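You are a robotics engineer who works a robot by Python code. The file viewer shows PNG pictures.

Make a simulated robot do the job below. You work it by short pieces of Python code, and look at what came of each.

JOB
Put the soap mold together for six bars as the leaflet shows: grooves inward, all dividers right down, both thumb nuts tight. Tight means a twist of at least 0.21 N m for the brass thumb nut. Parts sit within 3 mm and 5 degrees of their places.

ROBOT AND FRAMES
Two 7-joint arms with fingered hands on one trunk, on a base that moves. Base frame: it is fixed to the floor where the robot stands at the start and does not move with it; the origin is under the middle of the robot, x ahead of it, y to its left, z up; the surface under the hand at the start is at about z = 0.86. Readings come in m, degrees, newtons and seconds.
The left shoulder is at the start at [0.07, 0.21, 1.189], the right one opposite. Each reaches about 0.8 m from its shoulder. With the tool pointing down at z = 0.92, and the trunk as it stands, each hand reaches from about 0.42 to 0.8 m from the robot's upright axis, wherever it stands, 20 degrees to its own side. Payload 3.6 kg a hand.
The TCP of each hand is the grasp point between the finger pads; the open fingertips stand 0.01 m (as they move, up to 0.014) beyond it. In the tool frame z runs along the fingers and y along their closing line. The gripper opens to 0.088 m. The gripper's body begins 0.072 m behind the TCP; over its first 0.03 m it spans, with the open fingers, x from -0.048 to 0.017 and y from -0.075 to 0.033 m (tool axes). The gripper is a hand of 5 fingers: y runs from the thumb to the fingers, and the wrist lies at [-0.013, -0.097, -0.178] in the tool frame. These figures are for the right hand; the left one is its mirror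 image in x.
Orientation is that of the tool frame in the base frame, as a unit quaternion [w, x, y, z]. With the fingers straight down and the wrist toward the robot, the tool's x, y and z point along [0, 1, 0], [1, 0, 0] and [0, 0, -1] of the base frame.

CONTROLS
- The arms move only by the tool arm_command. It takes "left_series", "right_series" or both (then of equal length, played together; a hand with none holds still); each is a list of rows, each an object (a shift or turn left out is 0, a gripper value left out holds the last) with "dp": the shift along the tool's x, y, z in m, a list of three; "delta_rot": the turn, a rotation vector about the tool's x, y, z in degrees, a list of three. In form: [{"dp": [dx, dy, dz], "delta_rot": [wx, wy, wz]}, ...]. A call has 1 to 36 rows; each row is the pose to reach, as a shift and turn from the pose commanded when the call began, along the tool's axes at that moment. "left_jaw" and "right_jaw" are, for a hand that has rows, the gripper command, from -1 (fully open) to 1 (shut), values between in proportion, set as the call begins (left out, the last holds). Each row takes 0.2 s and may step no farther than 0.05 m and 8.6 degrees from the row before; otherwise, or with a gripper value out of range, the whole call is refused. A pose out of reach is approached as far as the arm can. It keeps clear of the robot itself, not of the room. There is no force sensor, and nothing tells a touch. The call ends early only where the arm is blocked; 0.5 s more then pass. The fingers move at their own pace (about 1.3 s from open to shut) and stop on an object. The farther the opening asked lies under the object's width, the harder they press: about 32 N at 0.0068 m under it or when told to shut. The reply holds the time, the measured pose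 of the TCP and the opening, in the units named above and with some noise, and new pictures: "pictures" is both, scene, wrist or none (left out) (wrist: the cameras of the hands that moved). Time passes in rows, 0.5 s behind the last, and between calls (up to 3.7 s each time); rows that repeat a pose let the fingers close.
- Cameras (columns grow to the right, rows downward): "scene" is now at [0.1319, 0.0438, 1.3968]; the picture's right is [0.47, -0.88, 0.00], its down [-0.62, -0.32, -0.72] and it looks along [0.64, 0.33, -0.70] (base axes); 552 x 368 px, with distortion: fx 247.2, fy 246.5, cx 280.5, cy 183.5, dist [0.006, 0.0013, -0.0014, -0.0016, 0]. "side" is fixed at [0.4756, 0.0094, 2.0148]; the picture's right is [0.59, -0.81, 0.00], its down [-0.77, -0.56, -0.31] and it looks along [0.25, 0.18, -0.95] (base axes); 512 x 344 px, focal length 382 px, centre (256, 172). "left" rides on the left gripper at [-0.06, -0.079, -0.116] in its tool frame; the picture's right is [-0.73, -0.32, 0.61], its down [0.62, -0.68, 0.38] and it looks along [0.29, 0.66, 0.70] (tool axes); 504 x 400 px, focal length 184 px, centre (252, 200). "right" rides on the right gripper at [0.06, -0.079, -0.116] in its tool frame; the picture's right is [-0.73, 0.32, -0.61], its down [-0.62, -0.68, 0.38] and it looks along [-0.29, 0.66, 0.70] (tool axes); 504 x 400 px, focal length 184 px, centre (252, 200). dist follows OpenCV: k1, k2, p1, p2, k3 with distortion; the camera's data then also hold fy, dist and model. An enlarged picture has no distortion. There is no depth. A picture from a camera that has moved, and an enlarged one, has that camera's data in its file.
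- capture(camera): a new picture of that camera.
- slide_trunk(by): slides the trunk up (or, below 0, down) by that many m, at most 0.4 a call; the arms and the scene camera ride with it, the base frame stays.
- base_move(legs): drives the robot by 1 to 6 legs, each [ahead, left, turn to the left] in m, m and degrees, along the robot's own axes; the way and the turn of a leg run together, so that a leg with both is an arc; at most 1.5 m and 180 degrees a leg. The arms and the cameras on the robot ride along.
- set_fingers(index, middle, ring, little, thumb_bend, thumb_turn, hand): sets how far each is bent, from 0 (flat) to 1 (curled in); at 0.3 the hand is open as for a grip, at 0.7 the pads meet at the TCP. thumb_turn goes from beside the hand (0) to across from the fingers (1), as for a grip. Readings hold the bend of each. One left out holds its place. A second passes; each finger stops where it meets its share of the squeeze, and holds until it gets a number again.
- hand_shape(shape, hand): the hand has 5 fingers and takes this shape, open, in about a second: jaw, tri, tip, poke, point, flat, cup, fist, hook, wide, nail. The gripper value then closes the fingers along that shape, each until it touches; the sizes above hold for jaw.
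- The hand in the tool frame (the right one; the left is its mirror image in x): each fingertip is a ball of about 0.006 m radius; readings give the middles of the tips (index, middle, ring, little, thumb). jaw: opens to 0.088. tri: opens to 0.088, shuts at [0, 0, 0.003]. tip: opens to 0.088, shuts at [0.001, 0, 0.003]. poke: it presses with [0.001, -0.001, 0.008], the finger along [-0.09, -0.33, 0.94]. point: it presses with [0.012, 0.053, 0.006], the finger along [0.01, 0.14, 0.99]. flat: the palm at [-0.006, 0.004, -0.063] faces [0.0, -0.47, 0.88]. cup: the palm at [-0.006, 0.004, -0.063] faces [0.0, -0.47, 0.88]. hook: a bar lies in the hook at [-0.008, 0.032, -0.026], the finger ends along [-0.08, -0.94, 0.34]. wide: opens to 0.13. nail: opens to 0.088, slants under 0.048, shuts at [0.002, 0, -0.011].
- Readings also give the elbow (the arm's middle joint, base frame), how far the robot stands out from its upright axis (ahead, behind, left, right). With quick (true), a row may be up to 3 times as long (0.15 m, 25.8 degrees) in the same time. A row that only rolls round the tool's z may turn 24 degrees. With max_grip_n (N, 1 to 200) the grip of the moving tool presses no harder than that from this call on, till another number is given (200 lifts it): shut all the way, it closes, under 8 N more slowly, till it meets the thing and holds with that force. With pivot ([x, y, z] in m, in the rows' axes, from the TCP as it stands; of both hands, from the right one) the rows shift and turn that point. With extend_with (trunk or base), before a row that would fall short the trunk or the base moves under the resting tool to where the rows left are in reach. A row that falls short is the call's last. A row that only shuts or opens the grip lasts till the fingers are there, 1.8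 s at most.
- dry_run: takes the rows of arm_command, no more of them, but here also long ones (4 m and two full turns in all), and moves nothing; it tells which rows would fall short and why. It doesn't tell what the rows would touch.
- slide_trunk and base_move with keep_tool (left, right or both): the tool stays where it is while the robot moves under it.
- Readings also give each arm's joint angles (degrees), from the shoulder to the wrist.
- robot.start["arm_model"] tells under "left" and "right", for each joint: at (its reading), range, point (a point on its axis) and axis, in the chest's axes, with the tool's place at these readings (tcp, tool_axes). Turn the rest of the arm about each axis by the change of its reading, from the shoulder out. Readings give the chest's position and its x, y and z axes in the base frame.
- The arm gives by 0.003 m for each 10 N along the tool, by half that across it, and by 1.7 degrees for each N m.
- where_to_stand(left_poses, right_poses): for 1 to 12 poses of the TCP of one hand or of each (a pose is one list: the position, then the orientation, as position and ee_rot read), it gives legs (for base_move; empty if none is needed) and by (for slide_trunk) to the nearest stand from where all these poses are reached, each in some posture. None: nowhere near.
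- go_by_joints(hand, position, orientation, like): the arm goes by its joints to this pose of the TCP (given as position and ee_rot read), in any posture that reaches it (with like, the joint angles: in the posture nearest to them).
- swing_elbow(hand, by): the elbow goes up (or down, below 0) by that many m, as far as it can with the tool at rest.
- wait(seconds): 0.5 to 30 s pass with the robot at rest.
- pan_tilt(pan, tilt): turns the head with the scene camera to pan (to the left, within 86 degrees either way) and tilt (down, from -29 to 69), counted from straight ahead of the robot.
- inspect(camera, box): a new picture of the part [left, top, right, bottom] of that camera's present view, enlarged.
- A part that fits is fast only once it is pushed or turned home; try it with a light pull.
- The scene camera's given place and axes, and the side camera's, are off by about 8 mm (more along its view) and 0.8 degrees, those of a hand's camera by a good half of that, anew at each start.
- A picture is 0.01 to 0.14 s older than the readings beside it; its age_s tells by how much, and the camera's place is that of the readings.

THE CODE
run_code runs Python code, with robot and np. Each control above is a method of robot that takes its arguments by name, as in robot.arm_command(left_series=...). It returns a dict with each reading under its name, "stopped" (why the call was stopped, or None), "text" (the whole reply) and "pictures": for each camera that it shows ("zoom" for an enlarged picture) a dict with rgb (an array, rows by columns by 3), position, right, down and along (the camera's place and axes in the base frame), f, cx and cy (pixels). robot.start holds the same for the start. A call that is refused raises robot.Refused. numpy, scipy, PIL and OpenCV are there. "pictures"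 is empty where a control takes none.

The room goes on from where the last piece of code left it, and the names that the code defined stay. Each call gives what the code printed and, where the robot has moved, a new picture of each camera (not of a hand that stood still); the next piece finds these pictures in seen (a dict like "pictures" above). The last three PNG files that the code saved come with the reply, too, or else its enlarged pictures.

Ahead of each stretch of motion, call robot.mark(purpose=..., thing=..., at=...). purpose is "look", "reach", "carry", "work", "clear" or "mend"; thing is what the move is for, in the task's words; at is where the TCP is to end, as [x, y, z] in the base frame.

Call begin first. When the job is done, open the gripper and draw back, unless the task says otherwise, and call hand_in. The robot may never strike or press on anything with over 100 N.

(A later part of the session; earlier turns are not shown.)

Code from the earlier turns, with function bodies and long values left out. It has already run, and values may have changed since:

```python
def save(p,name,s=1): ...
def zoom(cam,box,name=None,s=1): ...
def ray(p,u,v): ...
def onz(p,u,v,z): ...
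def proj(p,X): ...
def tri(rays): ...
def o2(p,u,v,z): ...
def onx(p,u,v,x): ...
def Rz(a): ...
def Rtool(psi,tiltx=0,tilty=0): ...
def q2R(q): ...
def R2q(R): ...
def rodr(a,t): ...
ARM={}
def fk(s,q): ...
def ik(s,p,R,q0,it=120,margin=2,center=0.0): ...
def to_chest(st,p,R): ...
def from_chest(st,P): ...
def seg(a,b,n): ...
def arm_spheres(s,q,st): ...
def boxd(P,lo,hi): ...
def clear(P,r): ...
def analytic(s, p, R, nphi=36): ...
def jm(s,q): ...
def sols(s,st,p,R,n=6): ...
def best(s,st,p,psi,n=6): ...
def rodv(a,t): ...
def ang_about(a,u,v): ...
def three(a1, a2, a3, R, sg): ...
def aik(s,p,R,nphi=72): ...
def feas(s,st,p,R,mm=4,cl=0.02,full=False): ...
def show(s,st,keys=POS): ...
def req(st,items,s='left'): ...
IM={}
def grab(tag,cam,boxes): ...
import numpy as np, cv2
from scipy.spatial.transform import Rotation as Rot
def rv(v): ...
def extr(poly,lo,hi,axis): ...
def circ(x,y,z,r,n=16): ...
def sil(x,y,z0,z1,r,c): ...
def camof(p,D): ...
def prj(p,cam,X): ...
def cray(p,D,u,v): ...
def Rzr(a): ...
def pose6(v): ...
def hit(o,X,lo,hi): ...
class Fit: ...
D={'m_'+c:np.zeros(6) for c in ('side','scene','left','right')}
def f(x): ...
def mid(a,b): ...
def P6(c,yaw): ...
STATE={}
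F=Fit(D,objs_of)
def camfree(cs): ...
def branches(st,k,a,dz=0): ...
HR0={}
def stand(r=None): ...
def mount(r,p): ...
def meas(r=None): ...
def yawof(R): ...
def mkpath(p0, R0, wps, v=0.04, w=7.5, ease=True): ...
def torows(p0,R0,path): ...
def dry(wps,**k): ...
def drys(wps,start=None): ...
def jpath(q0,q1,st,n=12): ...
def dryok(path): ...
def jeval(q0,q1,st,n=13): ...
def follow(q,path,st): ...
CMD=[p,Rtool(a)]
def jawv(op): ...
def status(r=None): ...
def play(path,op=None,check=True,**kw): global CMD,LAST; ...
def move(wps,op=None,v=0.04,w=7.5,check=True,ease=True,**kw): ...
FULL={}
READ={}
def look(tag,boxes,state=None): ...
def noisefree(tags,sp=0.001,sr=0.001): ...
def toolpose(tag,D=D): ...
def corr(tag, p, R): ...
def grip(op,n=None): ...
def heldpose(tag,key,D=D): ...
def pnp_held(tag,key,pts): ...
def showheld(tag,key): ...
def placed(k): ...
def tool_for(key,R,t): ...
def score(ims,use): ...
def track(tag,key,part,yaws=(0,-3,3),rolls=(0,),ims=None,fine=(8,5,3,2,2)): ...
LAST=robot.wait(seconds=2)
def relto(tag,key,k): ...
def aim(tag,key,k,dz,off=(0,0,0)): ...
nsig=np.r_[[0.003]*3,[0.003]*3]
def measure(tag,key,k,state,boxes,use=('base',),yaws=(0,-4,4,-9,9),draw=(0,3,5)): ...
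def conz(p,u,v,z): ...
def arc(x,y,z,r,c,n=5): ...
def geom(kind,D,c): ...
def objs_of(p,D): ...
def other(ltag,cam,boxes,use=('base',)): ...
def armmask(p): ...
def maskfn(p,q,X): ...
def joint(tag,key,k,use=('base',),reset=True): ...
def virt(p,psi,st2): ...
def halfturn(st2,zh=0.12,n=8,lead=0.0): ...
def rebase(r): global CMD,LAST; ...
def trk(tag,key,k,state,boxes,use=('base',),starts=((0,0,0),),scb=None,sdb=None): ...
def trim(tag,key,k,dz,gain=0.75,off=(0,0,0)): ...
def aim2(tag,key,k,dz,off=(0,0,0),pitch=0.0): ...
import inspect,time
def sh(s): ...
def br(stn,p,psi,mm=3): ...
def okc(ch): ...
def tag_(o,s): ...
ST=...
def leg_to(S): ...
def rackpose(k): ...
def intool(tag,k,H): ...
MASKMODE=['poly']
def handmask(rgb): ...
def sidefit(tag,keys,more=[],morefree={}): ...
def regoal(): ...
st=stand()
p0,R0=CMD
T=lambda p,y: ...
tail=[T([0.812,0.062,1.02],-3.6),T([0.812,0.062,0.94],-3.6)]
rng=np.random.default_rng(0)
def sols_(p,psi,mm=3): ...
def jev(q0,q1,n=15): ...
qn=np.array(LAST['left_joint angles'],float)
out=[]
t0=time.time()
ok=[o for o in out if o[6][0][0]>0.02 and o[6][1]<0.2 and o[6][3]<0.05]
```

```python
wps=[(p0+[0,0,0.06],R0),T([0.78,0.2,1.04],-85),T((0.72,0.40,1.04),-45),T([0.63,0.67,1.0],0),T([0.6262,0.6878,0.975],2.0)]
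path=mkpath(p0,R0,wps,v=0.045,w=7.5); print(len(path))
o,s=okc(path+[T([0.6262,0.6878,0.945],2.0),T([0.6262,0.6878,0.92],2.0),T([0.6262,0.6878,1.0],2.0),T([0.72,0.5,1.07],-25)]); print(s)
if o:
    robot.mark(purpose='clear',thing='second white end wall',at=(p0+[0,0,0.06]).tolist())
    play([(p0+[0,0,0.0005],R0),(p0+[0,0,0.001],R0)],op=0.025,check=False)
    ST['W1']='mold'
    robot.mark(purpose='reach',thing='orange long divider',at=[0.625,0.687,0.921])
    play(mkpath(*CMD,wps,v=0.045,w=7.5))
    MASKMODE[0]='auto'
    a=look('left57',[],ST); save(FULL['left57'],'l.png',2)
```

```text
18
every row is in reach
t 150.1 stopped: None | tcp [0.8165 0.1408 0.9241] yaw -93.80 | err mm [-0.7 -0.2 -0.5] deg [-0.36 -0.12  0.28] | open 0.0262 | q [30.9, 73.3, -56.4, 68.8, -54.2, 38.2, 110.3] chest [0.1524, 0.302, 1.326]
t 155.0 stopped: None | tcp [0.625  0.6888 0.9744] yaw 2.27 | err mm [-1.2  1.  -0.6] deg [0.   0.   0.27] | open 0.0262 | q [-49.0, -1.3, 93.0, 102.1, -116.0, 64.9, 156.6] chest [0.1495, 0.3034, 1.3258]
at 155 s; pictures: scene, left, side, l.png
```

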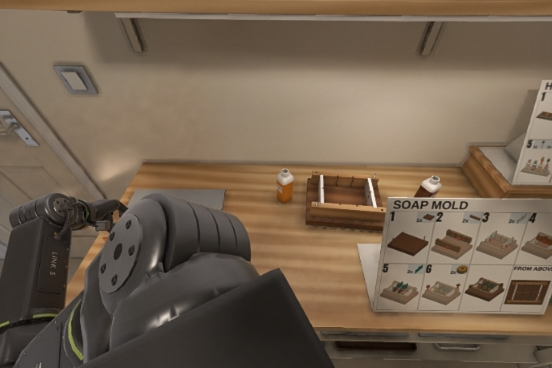

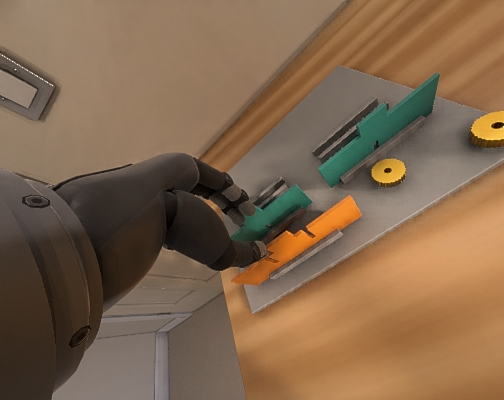

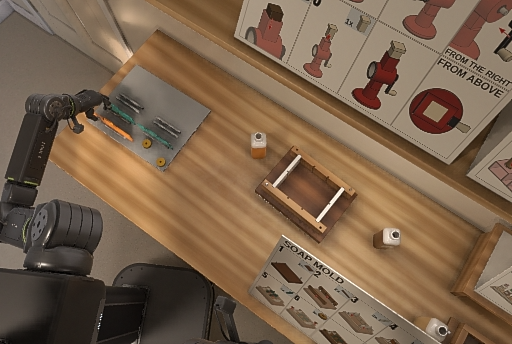

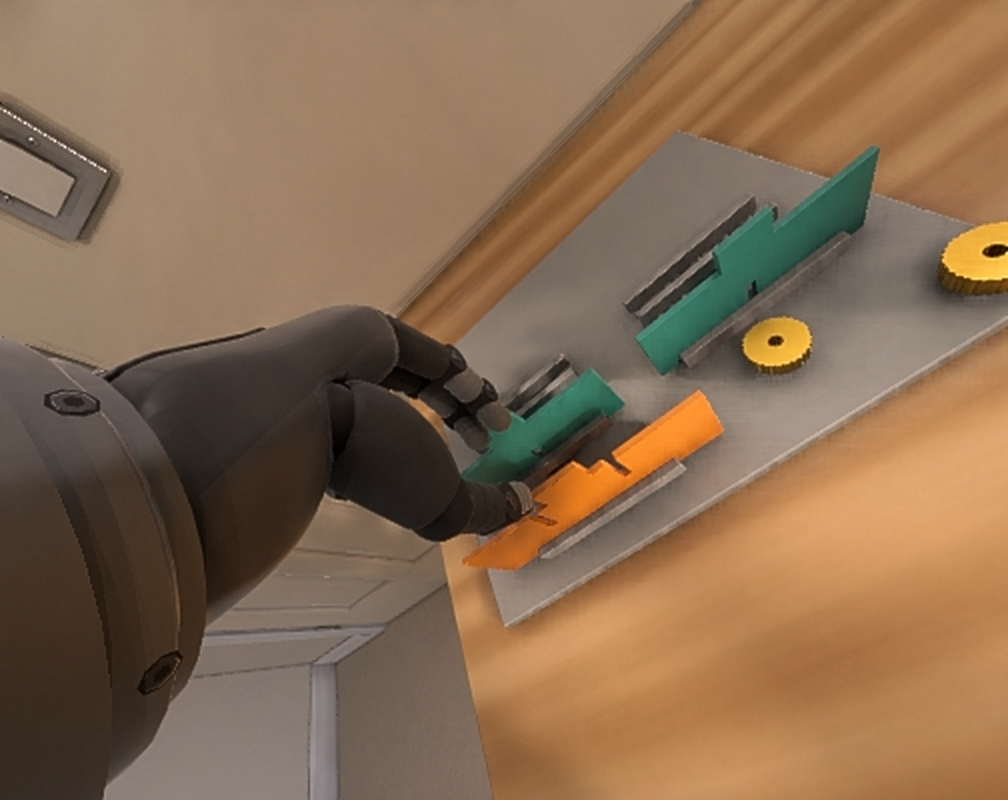

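```python
print(LAST['left_elbow'])
a=grab('left57','left',[[270,185,370,265],[220,225,320,305],[305,65,455,195],[225,165,325,245],[360,140,430,196],[440,100,504,160]])
RK=['G1','O','N1','N2','tray']
F.run([FULL['left57']],{'n_left57':(np.zeros(6),nsig)},use=RK,rads=(6,4,3,2))
F.run(a,{'n_left57':(np.zeros(6),nsig)},use=RK,rads=(8,5,3,2,2))
print(D['n_left57'],toolpose('left57')[1],yawof(toolpose('left57')[0]),CMD[0])
IM['side57r']=[]; STATE['side57r']=dict(ST); D['n_side57r']=np.zeros(6); zr=grab('side57r','side',[[95,92,180,149],[110,115,195,172]])
PK=np.r_[0.002,0.002,0.0002,0.02,0.1,0.003]
F.run(a+zr,{'n_left57':(np.zeros(6),nsig),'G2':(None,PK),'G1':(None,PK),'O':(None,PK)},use=RK+['G2'],rads=(12,8,5,3,2,2))
for k in ['G1','G2','O']: print(k,D[k][:3],np.degrees(D[k][3:]))
print(D['n_left57'])
z=sidefit('side57',['R1','R2','W2','W1'])
F.draw(a[0],'a.png'); F.draw(a[2],'b.png'); F.draw(zr[0],'c.png')
```

```text
[0.2693, 0.5611, 1.1273]
[('left57', 274, 0.25)]
[('left57', 466, 0.43), ('left57', 332, 0.31), ('left57', 186, 0.32), ('left57', 341, 0.41), ('left57', 148, 1.05), ('left57', 117, 0.69)]
[-0.0003  0.0003  0.0001  0.0026  0.0028  0.0026] [0.6255 0.6889 0.9748] 2.0293437774741627 [0.6262 0.6878 0.975 ]
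[('left57', 472, 0.37), ('left57', 333, 0.32), ('left57', 376, 0.35), ('left57', 366, 0.39), ('left57', 162, 0.84), ('left57', 134, 0.8), ('side57r', 444, 0.23), ('side57r', 413, 0.14)]
G1 [0.6734 0.707  0.    ] [92.2647 -0.2547 -0.0378]
G2 [0.6799 0.5502 0.0001] [92.3055  0.5657  0.034 ]
O [ 0.6241  0.6869 -0.    ] [92.2609 -0.0654  0.087 ]
[0.0001 0.0003 0.0002 0.003  0.0019 0.0029]
[('side57', 604, 0.14), ('side57', 704, 0.12), ('side57', 605, 0.17), ('side57', 722, 0.11)]
R1 [ -0.1  -70.54   0.42] [-0.06  0.01  0.  ] sd [0.13 0.13 0.2 ]
R2 [ 0.23 69.79  0.42] [180.13  -0.05   0.02] sd [0.17 0.11 0.2 ]
W2 [-79.33  -0.4    0.72] [-90.15   0.2   -0.24] sd [0.12 0.91 1.82]
W1 [79.89 -0.26  0.54] [89.72  0.02 -0.1 ] sd [0.27 0.69 1.82]
at 155 s; pictures: a.png, b.png, c.png
```

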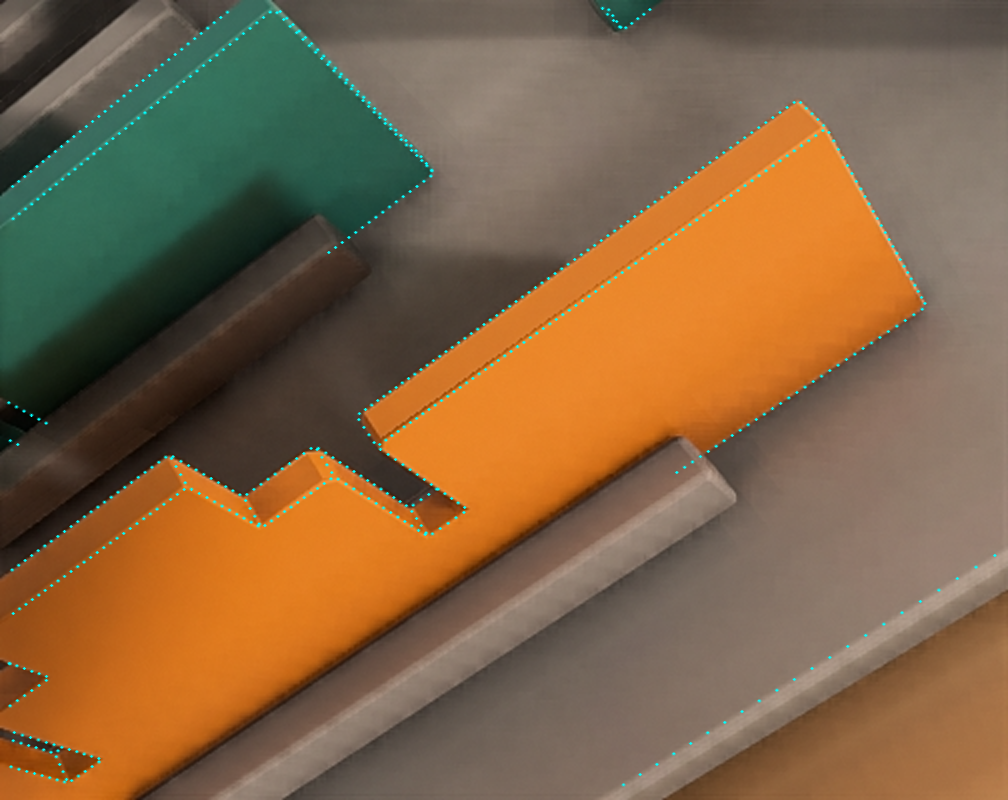

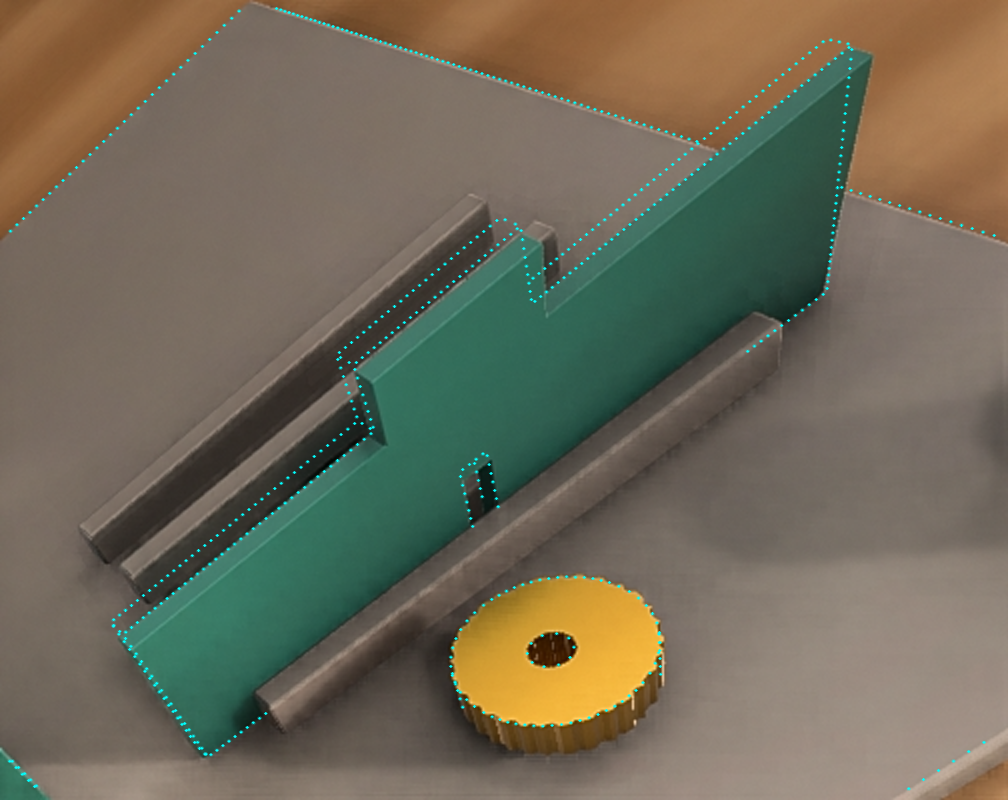

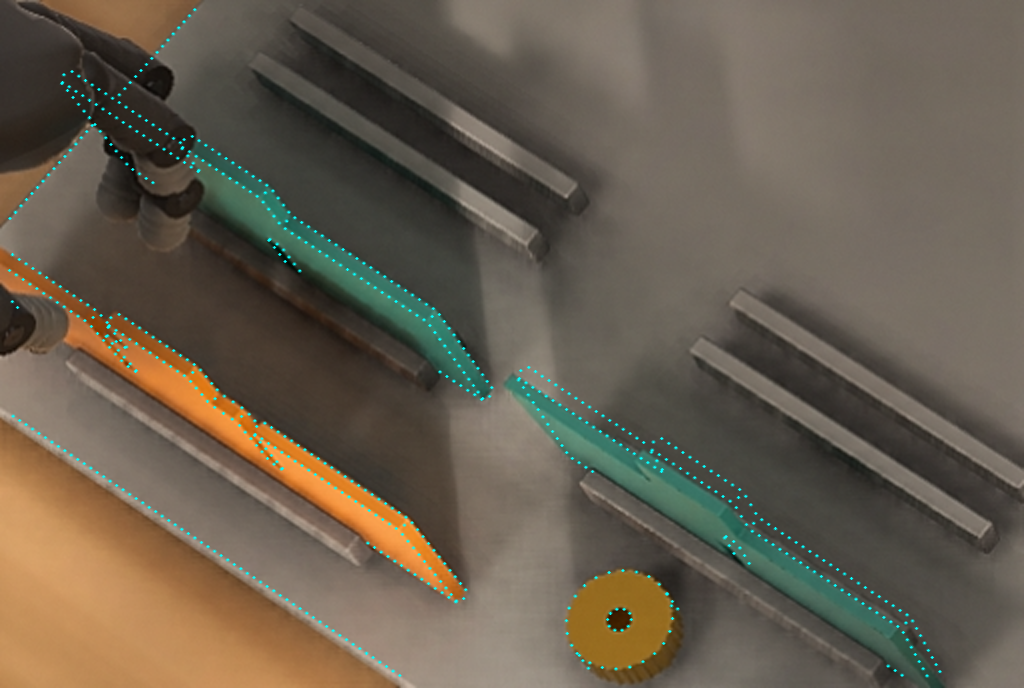

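```python
best=None
for r0 in (-5,5):
    D['G2'][4]=np.radians(r0); F.run(a+zr,{'G2':(None,PK)},use=['G2'],rads=(8,5,3,2,2),verbose=False); sc=score(a+zr,['G2'])
    if best is None or sc>best[0]: best=(sc,D['G2'].copy())
D['G2']=best[1]; print(D['G2'][:3],np.degrees(D['G2'][3:]))
HR0['h5']=np.diag([1.,-1,-1]); D['h5']=np.array([0,-0.0008,0.050,0,0,0]); D['O'][4:]=0
pg,Rg=tool_for('h5',*rackpose('O')); print(pg,yawof(Rg))
pc,Rc=corr('left57',pg,Rg); print(pc,yawof(Rc))
move([(pc+[0,0,0.03],Rc),(pc,Rc)],v=0.018)
OB=[[270,135,370,215],[225,180,309,247],[160,235,260,315]]
a=look('left58',OB+[[290,20,470,160]],ST); D['n_left58']=D['n_left57'].copy()
F.run([FULL['left58']],{'n_left58':(D['n_left57'].copy(),nsig)},use=RK+['G2'],rads=(6,4,3,2))
F.run(a,{'n_left58':(D['n_left57'].copy(),nsig)},use=RK+['G2'],rads=(8,5,3,2,2))
e=intool('left58','O',HR0['h5']); print(D['n_left58'],LAST['left_fingertips'])
F.draw(FULL['left58'],'a.png')
```

```text
[0.6798 0.5509 0.0001] [92.3263 -3.8273  0.0958]
[0.6249 0.6869 0.9201] 2.2608990239368554
[0.6255 0.686  0.9205] 2.241001046206981
t 156.6 stopped: None | tcp [0.6243 0.6874 0.9216] yaw 2.43 | err mm [-1.2  1.4  1.1] deg [-0.15 -0.09  0.19] | open 0.0262 | q [-38.6, -1.7, 95.8, 95.7, -121.9, 64.7, 147.3] chest [0.1513, 0.3034, 1.3256]
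[('left58', 427, 0.24)]
[('left58', 392, 0.41), ('left58', 337, 0.7), ('left58', 98, 0.68), ('left58', 504, 0.19)]
O in tool mm [ 0.58  0.46 49.94] deg [ 0.05 -0.27 -0.07]
[0.0001 0.0012 0.0001 0.0029 0.0016 0.0017] [[-0.0073, 0.0179, 0.0027], [0.0066, 0.0176, 0.0024], [0.0213, -0.0062, -0.0461], [0.0297, -0.0081, -0.052], [0.0001, -0.0191, 0.0017]]
at 157 s; pictures: scene, left, side, a.png
```

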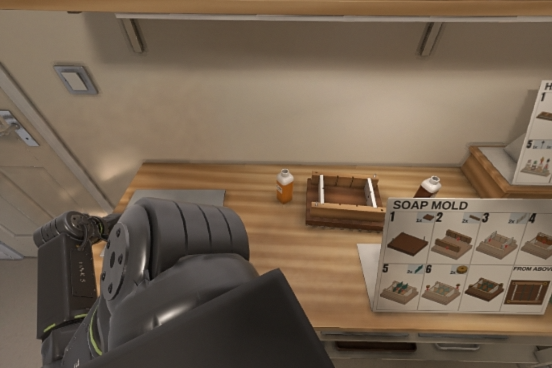

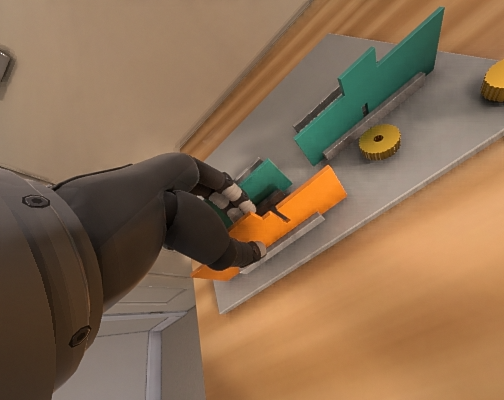

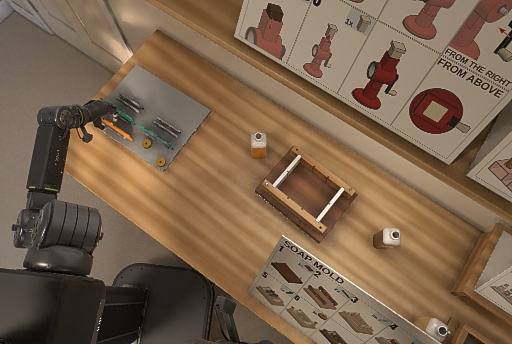

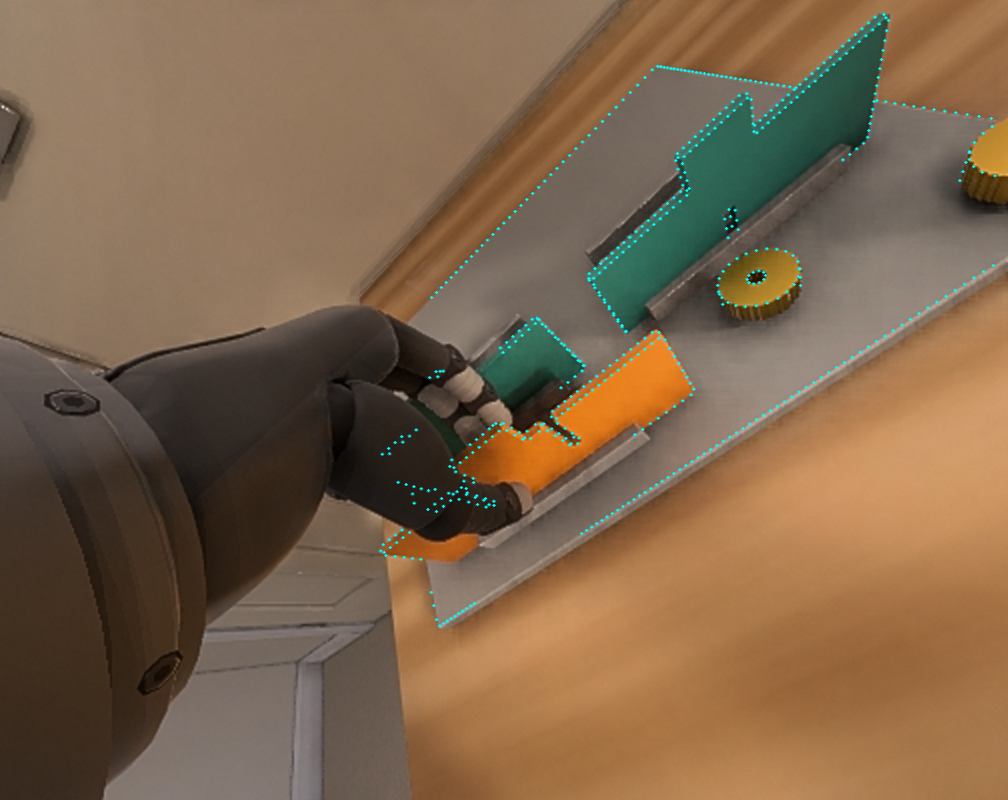

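```python
p1=CMD[0]+CMD[1]@np.array([0.0004,0.0009,0])
play([(p1,CMD[1])]*2,op=0.0,check=False,max_grip_n=16); print(LAST['left_fingertips'],LAST['left_bend'])
robot.mark(purpose='carry',thing='orange long divider',at=[0.812,0.062,0.942])
play([(CMD[0]+[0,0,0.003],CMD[1]),(CMD[0]+[0,0,0.006],CMD[1])],check=False); print(LAST['left_fingertips'],LAST['left_bend'])
MASKMODE[0]='poly'
a=look('left59',OB,{**ST,'O':'h5'}); D['h5']=np.array([0.0,-0.0005,0.049,0,0,0]); track('left59','h5','O',yaws=(0,-3,3))
F.draw(a[0],'a.png'); F.draw(a[2],'b.png'); F.draw(a[1],'c.png')
```

```text
t 158.7 stopped: None | tcp [0.623  0.6876 0.9207] yaw 2.43 | err mm [-3.4  1.1  0.2] deg [-0.15 -0.09  0.19] | open 0.0 | q [-38.7, -1.7, 95.8, 95.6, -121.7, 64.7, 147.1] chest [0.1515, 0.3035, 1.3256]
[[-0.0056, 0.0045, 0.002], [0.0063, 0.0032, 0.0042], [0.0204, -0.0064, -0.0495], [0.0299, -0.007, -0.0549], [-0.0003, -0.0072, 0.0026]] [0.71, 0.7, 0.98, 0.99, 0.69, 1.0]
t 159.5 stopped: None | tcp [0.6219 0.6862 0.9265] yaw 2.43 | err mm [-4.5 -0.3  0. ] deg [-0.15 -0.09  0.19] | open 0.0 | q [-39.0, -2.0, 96.0, 96.8, -121.7, 65.3, 147.9] chest [0.1515, 0.3035, 1.3256]
[[-0.0073, 0.0044, 0.0032], [0.0063, 0.0032, 0.0042], [0.021, -0.0058, -0.0534], [0.031, -0.0055, -0.0582], [-0.0006, -0.0068, 0.0023]] [0.71, 0.7, 1.0, 1.0, 0.69, 1.0]
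[('left59', 215, 0.34), ('left59', 263, 0.47), ('left59', 112, 0.15)]
h5 in tool mm [-1.04  1.13 49.55] deg [-2.95  1.23 -0.14] | world [0.6246 0.6837 0.8762] yaw 92.19 up [-0.0537  0.0226  0.9983]
at 159 s; pictures: scene, left, side, a.png, b.png, c.png
```

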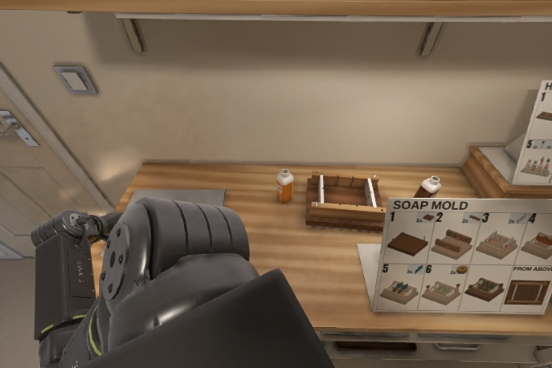

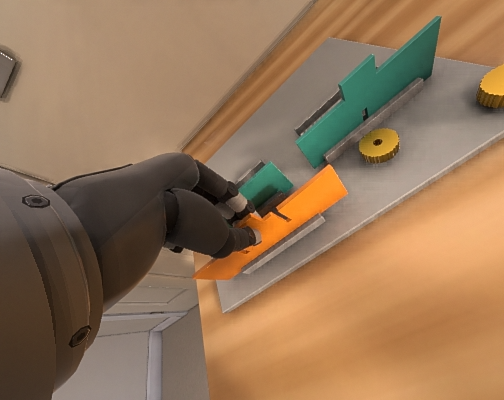

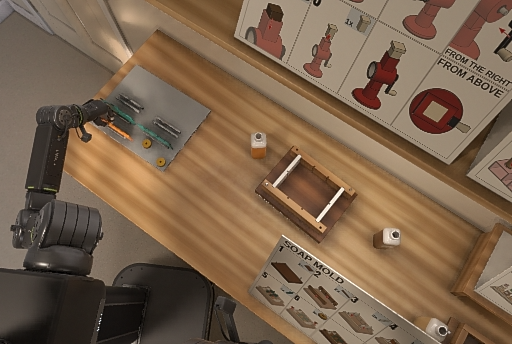

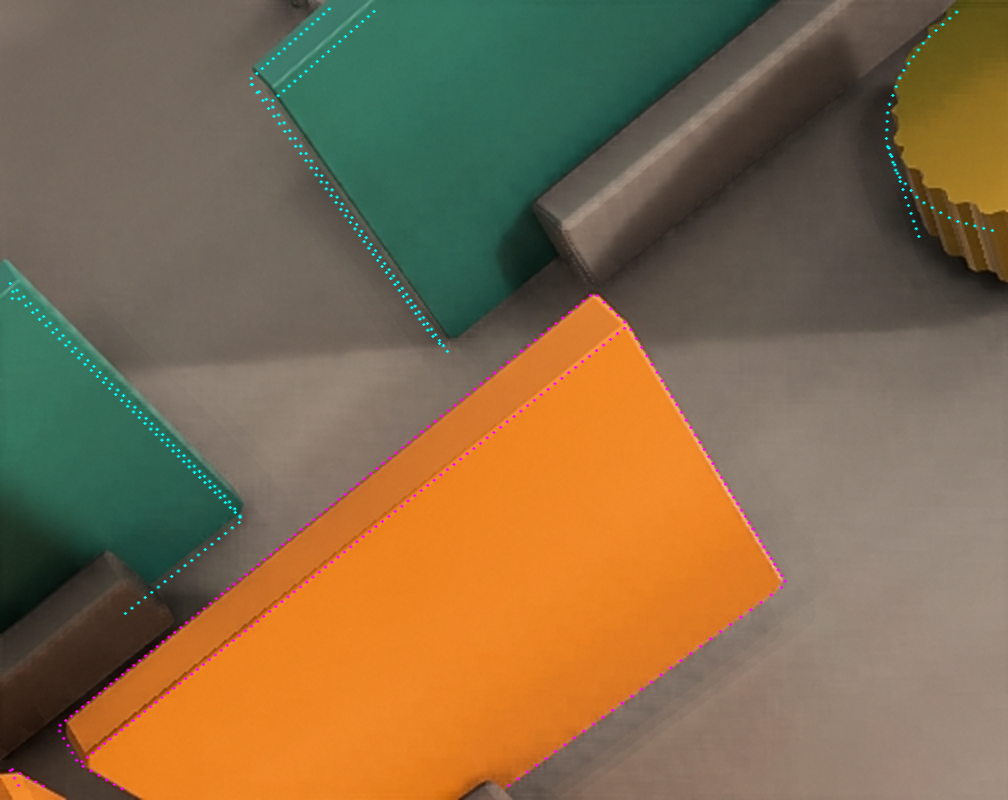

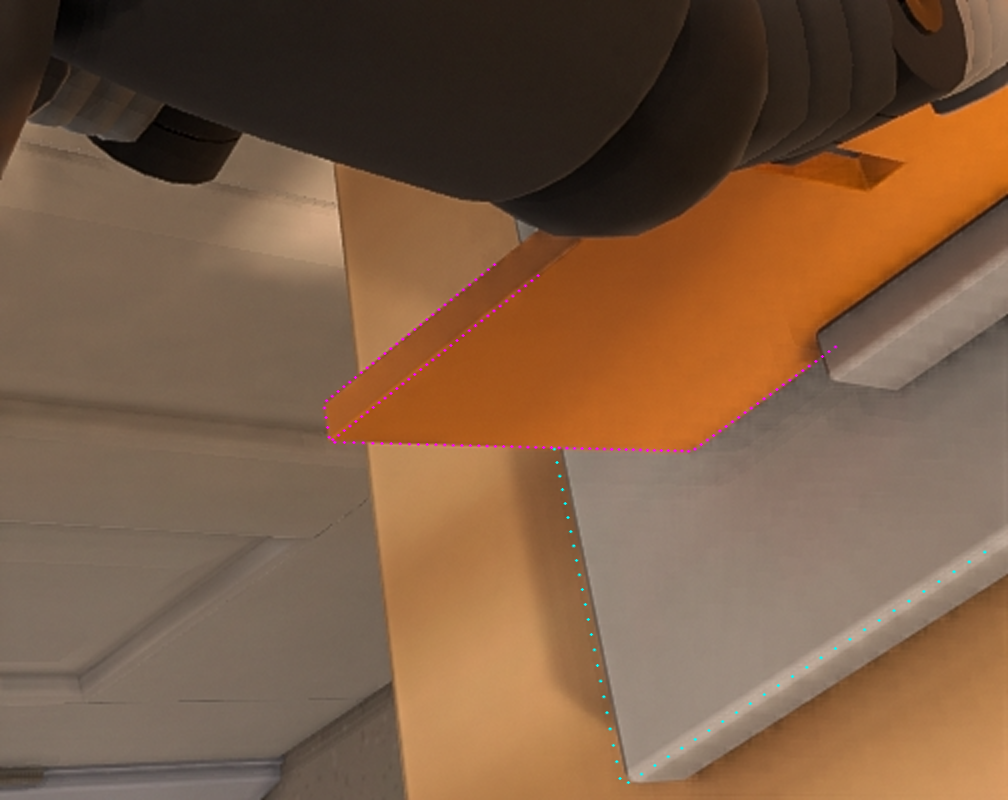

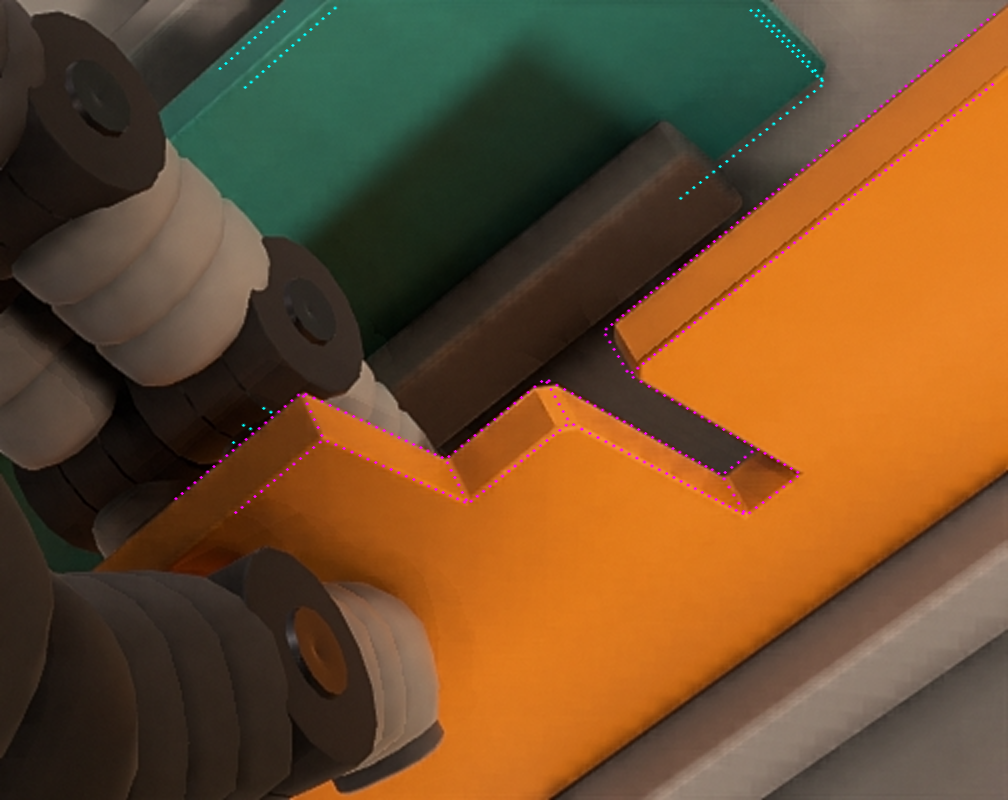

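```python
st=stand(); p0,R0=CMD; t0=time.time()
h=[(p0+[0,0,0.08],R0)]
def res_(o,s): return 'OK' if o else (s[4]+':'+s.split('joint ')[1].split(' at')[0] if 'joint ' in s else s[:30])
for v2 in [(0.72,0.37,1.07),(0.80,0.45,1.07),(0.68,0.45,1.07),(0.8,0.33,1.07),(0.74,0.55,1.07)]:
    print('   ',v2,[res_(*okc(h+[T(v2,y2)]+tail)) for y2 in (-60,-45,-30,-15,0,20)])
qn=np.array(LAST['left_joint angles'],float)
for pe,ye in [((0.626,0.687,1.07),2),((0.70,0.55,1.08),-15),((0.74,0.45,1.08),-30),((0.76,0.35,1.08),-30),((0.79,0.2,1.08),-15)]:
    Q=sols_(pe,ye,4); print(pe,ye,len(Q))
    Q=Q[np.argsort(Q[:,2])]
    for q in Q[Q[:,0]<100]: print('     ',q.round().astype(int))
```

```text
3:6, 7', '3:6, 7', '3:6, 7', '2:6, 7', '2:6, 7', '2:6, 7']
    (0.8, 0.33, 1.07) ['3:6, 7', '3:6, 7', '2:6, 7', '2:6, 7', '2:6, 7', '2:6, 7']
    (0.74, 0.55, 1.07) ['3:6, 7', '3:6, 7', '3:6, 7', '3:6, 7', '2:6, 7', '2:6, 7']
(0.626, 0.687, 1.07) 2 28
      [  18  130 -138  110   96   49   38]
      [  18  130 -138  110  -84  -49 -142]
      [  22  133 -138  110   94   45   38]
      [  22  133 -138  110  -86  -45 -142]
      [  26  136 -138  110   92   41   37]
      [  26  136 -138  110  -88  -41 -143]
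      [  13  127 -138  110  -81  -54 -141]
      [  13  127 -138  110   99   54   39]
      [  29  139 -137  110  -91  -37 -143]
      [  29  139 -137  110   89   37   37]
      [   9  124 -137  110  -79  -58 -140]
      [   9  124 -137  110  101   58   40]
      [  33  142 -137  110   86   33   38]
      [  33  142 -137  110  -94  -33 -142]
      [   4  121 -136  110  103   62   41]
      [   4  121 -136  110  -77  -62 -139]
      [  -2  118 -134  110  105   66   42]
      [  -2  118 -134  110  -75  -66 -138]
      [  -8  116 -131  110  -72  -70 -137]
      [  -8  116 -131  110  108   70   43]
      [ -16  113 -128  110  110   74   45]
      [ -16  113 -128  110  -70  -74 -135]
      [ -60    1   98  110 -109   71  166]
      [-60   1  98 110  71 -71 -14]
      [ -56    2  101  110 -111   75  165]
      [-56   2 101 110  69 -75 -15]
(0.7, 0.55, 1.08) -15 42
      [  27  142 -111  120  -86  -19 -156]
      [  27  142 -111  120   94   19   24]
      [  22  141 -111  120   96   24   25]
      [  22  141 -111  120  -84  -24 -155]
      [  17  139 -110  120  -83  -28 -154]
      [  17  139 -110  120   97   28   26]
      [  12  138 -109  120   98   33   28]
      [  12  138 -109  120  -82  -33 -152]
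      [   6  137 -108  120  100   37   29]
      [   6  137 -108  120  -80  -37 -151]
      [   1  135 -107  120  -79  -41 -150]
      [   1  135 -107  120  101   41   30]
      [  -5  134 -106  120  102   46   31]
      [  -5  134 -106  120  -78  -46 -149]
      [ -11  133 -104  120  -76  -50 -147]
      [ -11  133 -104  120  104   50   33]
      [ -17  132 -102  120  105   54   34]
      [ -17  132 -102  120  -75  -54 -146]
      [ -23  131 -100  120  -73  -59 -144]
      [ -23  131 -100  120  107   59   36]
      [ -30  131  -98  120  -72  -63 -143]
      [-30 131 -98 120 108  63  37]
      [ -36  130  -96  120  -70  -67 -141]
      [-36 130 -96 120 110  67  39]
      [ -43  130  -93  120  -68  -71 -140]
      [-43 130 -93 120 112  71  40]
      [-49 130 -91 120 113  75  42]
      [ -49  130  -91  120  -67  -75 -138]
      [-59  14  87 120  68 -72  -4]
      [-54  14  89 120  66 -76  -6]
(0.74, 0.45, 1.08) -30 65
      [  68  142 -102  121   82  -23   15]
      [  68  142 -102  121  -98   23 -165]
      [  63  141 -101  121   83  -19   17]
      [  63  141 -101  121  -97   19 -163]
      [  57  141 -101  121   83  -14   19]
      [  57  141 -101  121  -97   14 -161]
      [  52  140 -100  121   83  -10   21]
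      [  52  140 -100  121  -97   10 -159]
      [ 46 139 -99 121  80  -5  26]
      [  46  139  -99  121 -100    5 -154]
      [ 41 138 -98 121  48  -1  61]
      [  41  138  -98  121 -132    1 -119]
      [ 35 138 -96 121 104   4   7]
      [ 29 138 -95 121  98   8  16]
      [  29  138  -95  121  -82   -8 -165]
      [  24  137  -94  121  -83  -12 -161]
      [ 24 137 -94 121  97  12  19]
      [ 18 137 -93 121  97  17  21]
      [  18  137  -93  121  -83  -17 -159]
      [  12  137  -91  121  -82  -21 -157]
      [ 12 137 -91 121  98  21  23]
      [  6 137 -90 121  99  26  24]
      [   6  137  -90  121  -81  -26 -156]
      [  0 137 -88 121  99  30  26]
      [   0  137  -88  121  -81  -30 -154]
      [ -6 137 -87 121 101  34  27]
      [  -6  137  -87  121  -79  -34 -153]
      [-11 137 -86 121 102  39  29]
      [ -11  137  -86  121  -78  -39 -151]
      [-17 138 -84 121 103  43  30]
      [ -17  138  -84  121  -77  -43 -150]
      [-23 138 -83 121 104  47  31]
      [ -23  138  -83  121  -76  -48 -149]
      [ -28  139  -82  121  -75  -52 -147]
      [-28 139 -82 121 105  52  33]
      [-34 139 -81 121 107  56  34]
      [ -34  139  -81  121  -73  -56 -146]
      [-40 140 -80 121 108  60  36]
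      [ -40  140  -80  121  -72  -60 -144]
      [-45 141 -79 121 110  65  38]
      [ -45  141  -79  121  -70  -65 -142]
      [-50 142 -79 121 111  69  39]
      [ -50  142  -79  121  -69  -69 -141]
      [-56 142 -78 121 113  73  41]
      [ -56  142  -78  121  -67  -73 -139]
      [-58  27  78 121  68 -70  -2]
      [-53  26  78 121  66 -74  -4]
(0.76, 0.35, 1.08) -30 80
      [  97  132 -107  125   61  -51   32]
      [  97  132 -107  125 -119   51 -148]
      [  91  130 -104  125 -119   47 -145]
      [  91  130 -104  125   61  -47   35]
      [  84  129 -102  125   61  -43   38]
      [  84  129 -102  125 -119   43 -142]
      [  78  129  -99  125 -119   39 -138]
      [ 78 129 -99 125  61 -39  42]
      [ 71 128 -96 125  60 -35  45]
      [  71  128  -96  125 -120   35 -135]
      [ 64 128 -93 125  58 -31  50]
      [  64  128  -93  125 -122   31 -130]
      [ 57 128 -90 125  56 -28  55]
      [  57  128  -90  125 -124   27 -125]
      [  50  128  -87  125 -127   24 -119]
      [ 50 128 -87 125  53 -24  61]
      [ 43 128 -84 125  48 -20  68]
      [  43  128  -84  125 -132   20 -112]
      [ 36 129 -81 125  40 -17  78]
      [  36  129  -81  125 -140   17 -102]
      [ 29 129 -78 125  29 -15  92]
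      [  29  129  -78  125 -151   15  -88]
      [ 22 130 -76 125  14 -13 110]
      [ 16 132 -73 125  -4 -12 130]
      [ 10 133 -71 125 -21 -13 150]
      [ 10 133 -71 125 159  13 -30]
      [  4 134 -69 125 -34 -16 166]
      [  4 134 -69 125 146  16 -14]
      [ -2 136 -68 125 136  18  -2]
      [ -7 138 -67 125 130  22   7]
      [ -13  139  -66  125  -54  -25 -166]
      [-13 139 -66 125 126  25  14]
      [ -18  141  -65  125  -57  -29 -160]
      [-18 141 -65 125 123  29  20]
      [-23 143 -64 125 121  33  24]
      [ -23  143  -64  125  -59  -33 -156]
      [ -49   39   65  125 -125   74 -164]
      [-49  39  65 125  55 -74  16]
      [ -54   41   66  125 -123   70 -161]
      [-54  41  66 125  57 -70  19]
      [-59  42  67 125  58 -67  21]
      [ -59   42   67  125 -122   67 -159]
(0.79, 0.2, 1.08) -15 73
      [ 85  98 -98 118  47 -66  78]
      [  85   98  -98  118 -133   66 -102]
      [  54   98  -71  118 -132   62  -99]
      [ 54  98 -71 118  48 -63  81]
      [  30  100  -50  118 -131   59  -95]
      [ 30 100 -50 118  49 -59  85]
      [  16  103  -39  118 -131   56  -92]
      [ 16 103 -39 118  49 -56  88]
      [  6 107 -32 118  50 -53  92]
      [   6  107  -32  118 -130   53  -88]
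      [   0  110  -29  118 -130   49  -85]
      [  0 110 -29 118  50 -49  95]
      [ -28  140  -28  118 -147   24  -41]
      [-28 140 -28 118  33 -24 139]
      [-25 137 -27 118  38 -27 131]
      [ -25  137  -27  118 -142   27  -49]
      [ -6 114 -27 118  50 -46  99]
      [  -6  114  -27  118 -130   46  -81]
      [-22 133 -26 118  42 -30 124]
      [ -22  133  -26  118 -138   30  -56]
      [ -10  118  -26  118 -131   43  -77]
      [-10 118 -26 118  49 -43 103]
      [-20 129 -26 118  45 -33 118]
      [ -20  129  -26  118 -135   33  -62]
      [ -17  125  -25  118 -133   36  -68]
      [-17 125 -25 118  47 -36 112]
      [ -13  121  -25  118 -132   39  -72]
      [-13 121 -25 118  48 -39 108]
      [ -39   75   35  118 -137   75 -112]
      [-39  75  35 118  43 -75  68]
      [-51  78  43 118  45 -72  72]
      [ -51   78   43  118 -135   72 -108]
      [ 72 -16  87 118 -43 -75 -58]
      [ 72 -16  87 118 137  75 122]
      [ 77 -16  91 118 135  72 119]
      [ 77 -16  91 118 -45 -72 -61]
      [ 81 -16  95 118 -46 -69 -65]
      [ 81 -16  95 118 134  69 115]
      [ 85 -15  99 118 133  66 112]
      [ 85 -15  99 118 -47 -66 -68]
      [ 89 -15 103 118 132  63 109]
      [ 89 -15 103 118 -48 -63 -71]
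      [ 94 -14 107 118 131  59 106]
      [ 94 -14 107 118 -49 -59 -74]
      [ 98 -12 110 118 131  56 102]
      [ 98 -12 110 118 -49 -56 -78]
at 159 s; pictures: scene, side
```

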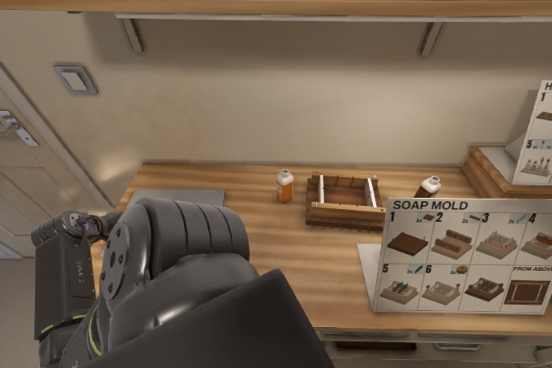

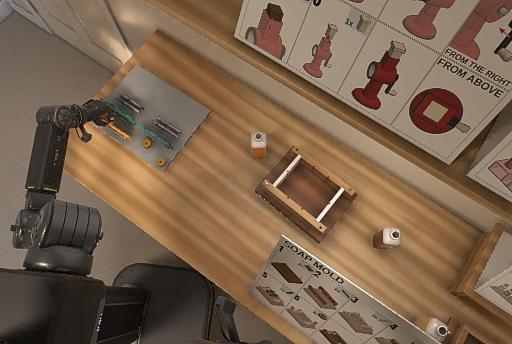

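```python
HP=np.array([[0.078,0,0.05],[-0.078,0,0.05],[0.078,0,0],[-0.078,0,0],[0,0,0.05],[-0.06,-0.079,-0.116]])
def clear2(P,r):
    c=clear(P,r); m=(boxd(P,[0.71,-0.07,0.86],[0.915,0.195,0.958])-r).min(); k=(boxd(P,[0.59,0.46,0.86],[0.86,0.80,0.937])-r).min()
    return min(c,(m,'mold'),(k,'rack'))
def jev2(q0,q1,n=21,pr=False):
    cl=(9,''); P=[]; tilt=0; rot=0; Rp=None
    for t in np.linspace(0,1,n):
        q=np.array(q0)*(1-t)+np.array(q1)*t; S_,r_=arm_spheres('left',q,st); pc_,Rc_=fk('left',q)[:2]; p=from_chest(st,pc_); R=Rz(st[2])@Rc_; P.append(p); ti=np.degrees(np.arccos(min(1,-Rc_[2,2]))); tilt=max(tilt,ti)
        if Rp is not None: rot+=np.degrees(Rot.from_matrix(Rp.T@R).magnitude())
        Rp=R; c=clear2(np.vstack([S_,p+HP@R.T]),np.r_[r_,[0.005]*5,0.025]); cl=min(cl,c)
        if pr: print(p.round(3),'tilt %.0f yaw %.0f'%(ti,yawof(R)),c)
    P=np.array(P); d=P[-1]-P[0]; tt=np.clip((P-P[0])@d/(d@d),0,1); dev=np.linalg.norm(P-P[0]-tt[:,None]*d,axis=1).max()
    return cl,dev,np.linalg.norm(np.diff(P,axis=0),axis=1).sum(),min(P[0,2],P[-1,2])-P[:,2].min(),tilt,rot
Qb=sols_([0.812,0.062,1.04],-3.6,8); Qb=Qb[(Qb[:,5]<0)&(Qb[:,6]>0)&(Qb[:,2]<60)]; print(len(Qb))
out=[]
for ps,ys in [((0.626,0.687,1.03),2),((0.70,0.55,1.06),-35),((0.74,0.42,1.06),-60),((0.77,0.28,1.07),-70),((0.79,0.15,1.07),-65)]:
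    qs,e_=follow(qn,mkpath(p0,R0,[(p0+[0,0,0.08],R0),T(ps,ys)]),st)
    rs=[(jev2(qs,q),q) for q in Qb]; rs.sort(key=lambda x:x[0][1])
    print(ps,ys,qs.round(),np.round(e_,4))
    for r,q in rs[:3]: print('     ',q.round(),'cl %.3f %s dev %.3f len %.2f sink %.3f tilt %.0f rot %.0f'%(r[0][0],r[0][1],*r[1:]))
```

```text
6
(0.626, 0.687, 1.03) 2 [ -46.    1.  102.  107. -117.   77.  159.] 0.0
      [-56. 138.  11.  93.  68. -43. 117.] cl 0.024 mold dev 0.239 len 1.02 sink 0.000 tilt 62 rot 181
      [-58. 134.  15.  93.  67. -46. 115.] cl 0.027 mold dev 0.249 len 1.02 sink 0.000 tilt 62 rot 179
      [  87.   66. -106.   93.   49.  -72.   96.] cl -0.005 rack dev 0.367 len 1.43 sink 0.026 tilt 94 rot 226
(0.7, 0.55, 1.06) -35 [ -52.   16.   88.  112. -102.   79.  149.] 0.0
      [-56. 138.  11.  93.  68. -43. 117.] cl 0.020 mold dev 0.184 len 0.78 sink 0.000 tilt 55 rot 160
      [-58. 134.  15.  93.  67. -46. 115.] cl 0.023 mold dev 0.190 len 0.78 sink 0.000 tilt 56 rot 158
      [  87.   66. -106.   93.   49.  -72.   96.] cl 0.009 bottle dev 0.330 len 1.16 sink 0.000 tilt 86 rot 205
(0.74, 0.42, 1.06) -60 [-49.  31.  74. 112. -98.  78. 145.] 0.0
      [-56. 138.  11.  93.  68. -43. 117.] cl 0.021 mold dev 0.170 len 0.64 sink 0.000 tilt 49 rot 148
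      [-58. 134.  15.  93.  67. -46. 115.] cl 0.023 mold dev 0.172 len 0.64 sink 0.000 tilt 50 rot 146
      [  87.   66. -106.   93.   49.  -72.   96.] cl 0.012 bottle dev 0.300 len 0.95 sink 0.000 tilt 77 rot 189
(0.77, 0.28, 1.07) -70 [ -38.   49.   55.  110. -102.   73.  156.] 0.0
      [-56. 138.  11.  93.  68. -43. 117.] cl 0.025 mold dev 0.167 len 0.51 sink 0.000 tilt 44 rot 136
      [-58. 134.  15.  93.  67. -46. 115.] cl 0.027 mold dev 0.168 len 0.51 sink 0.000 tilt 45 rot 136
      [  87.   66. -106.   93.   49.  -72.   96.] cl -0.004 leaf dev 0.271 len 0.76 sink 0.000 tilt 69 rot 174
(0.79, 0.15, 1.07) -65 [  -2.   50.   25.  103. -122.   79.  170.] 0.0022
      [-56. 138.  11.  93.  68. -43. 117.] cl 0.027 mold dev 0.166 len 0.41 sink 0.000 tilt 41 rot 131
      [-58. 134.  15.  93.  67. -46. 115.] cl 0.027 mold dev 0.172 len 0.43 sink 0.000 tilt 43 rot 133
      [  87.   66. -106.   93.   49.  -72.   96.] cl 0.013 leaf dev 0.331 len 0.77 sink 0.000 tilt 66 rot 183
at 159 s; pictures: none, as the robot has not moved
```

```python
def sols2(p,psi,mm=8,nphi=240,stn=None):
    stn=stn or st; pc_,Rc_=to_chest(stn,np.array(p,float),Rtool(psi)); Q,E,W=aik('left',pc_,Rc_,nphi)
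    if len(Q)==0: return Q
    A=ARM['left']; M=np.minimum(Q-A['rng'][:,0],A['rng'][:,1]-Q).min(1); return Q[M>mm]
t0=time.time(); out=[]
starts=[]
for ps,ys in [((0.63,0.68,1.03),0),((0.70,0.55,1.06),-35),((0.74,0.45,1.06),-60)]:
    qs,e_=follow(qn,mkpath(p0,R0,[(p0+[0,0,0.08],R0),T(ps,ys)]),st); starts.append((ps,ys,qs))
for pe,ye in [((0.812,0.062,1.04),-3.6),((0.80,0.15,1.06),-25),((0.78,0.25,1.08),-35),((0.78,0.25,1.08),-55),((0.76,0.35,1.08),-35)]:
    Q=sols2(pe,ye); Q=Q[(Q[:,5]<0)&(Q[:,6]>0)&(Q[:,2]<60)&(Q[:,2]>-110)&(Q[:,4]>0)]; Q=Q[np.argsort(Q[:,2])][::max(1,len(Q)//8)]
    for ps,ys,qs in starts:
        for q in Q: out.append((ps,ys,pe,ye,q,jev2(qs,q,n=11)))
print(len(out),time.time()-t0)
ok=[o for o in out if o[5][0][0]>0.015 and o[5][1]<0.19]
for o in sorted(ok,key=lambda o:o[5][4]+100*o[5][1])[:30]: r=o[5]; print(o[0],o[1],'->',o[2],o[3],o[4].round().astype(int),'cl %.3f %s dev %.3f len %.2f sink %.3f tilt %.0f rot %.0f'%(r[0][0],r[0][1],*r[1:]))
```

```text
135 2.098952054977417
(0.74, 0.45, 1.06) -60 -> (0.812, 0.062, 1.04) -3.6 [-56 139  10  93  69 -42 117] cl 0.020 mold dev 0.163 len 0.66 sink 0.000 tilt 49 rot 147
(0.74, 0.45, 1.06) -60 -> (0.812, 0.062, 1.04) -3.6 [-56 138  11  93  68 -43 117] cl 0.022 mold dev 0.164 len 0.66 sink 0.000 tilt 49 rot 146
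(0.74, 0.45, 1.06) -60 -> (0.812, 0.062, 1.04) -3.6 [-57 137  12  93  68 -44 116] cl 0.023 mold dev 0.165 len 0.66 sink 0.000 tilt 50 rot 146
(0.74, 0.45, 1.06) -60 -> (0.812, 0.062, 1.04) -3.6 [-57 136  13  93  67 -45 116] cl 0.025 mold dev 0.166 len 0.66 sink 0.000 tilt 50 rot 145
(0.74, 0.45, 1.06) -60 -> (0.812, 0.062, 1.04) -3.6 [-57 135  15  93  67 -46 115] cl 0.026 mold dev 0.167 len 0.66 sink 0.000 tilt 50 rot 145
(0.74, 0.45, 1.06) -60 -> (0.812, 0.062, 1.04) -3.6 [-58 134  16  93  66 -47 114] cl 0.027 mold dev 0.169 len 0.66 sink 0.000 tilt 50 rot 145
(0.7, 0.55, 1.06) -35 -> (0.812, 0.062, 1.04) -3.6 [-56 139  10  93  69 -42 117] cl 0.020 mold dev 0.182 len 0.78 sink 0.000 tilt 55 rot 159
(0.7, 0.55, 1.06) -35 -> (0.812, 0.062, 1.04) -3.6 [-56 138  11  93  68 -43 117] cl 0.022 mold dev 0.184 len 0.78 sink 0.000 tilt 55 rot 159
(0.7, 0.55, 1.06) -35 -> (0.812, 0.062, 1.04) -3.6 [-57 137  12  93  68 -44 116] cl 0.024 mold dev 0.185 len 0.78 sink 0.000 tilt 56 rot 158
(0.7, 0.55, 1.06) -35 -> (0.812, 0.062, 1.04) -3.6 [-57 136  13  93  67 -45 116] cl 0.025 mold dev 0.187 len 0.78 sink 0.000 tilt 56 rot 158
(0.7, 0.55, 1.06) -35 -> (0.812, 0.062, 1.04) -3.6 [-57 135  15  93  67 -46 115] cl 0.027 mold dev 0.189 len 0.78 sink 0.000 tilt 56 rot 157
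at 159 s; pictures: none, as the robot has not moved
```

```python
def TT(p,psi,ti,az):
    ax=np.array([np.sin(np.radians(az)),-np.cos(np.radians(az)),0.]); return np.array(p,float),rv(ax*np.radians(ti))@Rtool(psi)
print(TT([0,0,0],0,30,0)[1][:,2])
t0=time.time(); good=[]; cnt={}
for i in range(150):
    y1=rng.uniform(-70,0); t1=rng.uniform(0,30); a1=rng.uniform(-20,70)
    v2=np.array([rng.uniform(0.76,0.9),rng.uniform(0.18,0.42),rng.uniform(1.09,1.2)]); y2=rng.uniform(-60,0); t2=rng.uniform(10,60); a2=rng.uniform(-60,30)
    par=(y1,t1,a1,v2,y2,t2,a2)
    o,s=okc([(p0+[0,0,0.07],R0),TT([0.72,0.56,1.07],y1,t1,a1),TT(v2,y2,t2,a2)]+tail)
    k=res_(o,s); cnt[k]=cnt.get(k,0)+1
    if o: good.append(par); print('OK',np.round([y1,t1,a1]),v2.round(2),np.round([y2,t2,a2]))
print(cnt,time.time()-t0)
```

```text
[ 0.5    0.    -0.866]
{'3:6, 7': 46, '4:6, 7': 24, '4:5, 7': 25, '4:5': 20, 'row 3, 4, 5 (row 3: the arm wo': 5, '3:5, 7': 6, '4:5, 6, 7': 12, '2:6, 7': 3, '3:5': 3, 'row 4, 5 (row 4: the arm would': 3, '3:4, 6, 7': 1, '3:5, 6, 7': 2} 72.32816672325134
at 159 s; pictures: scene, side
```

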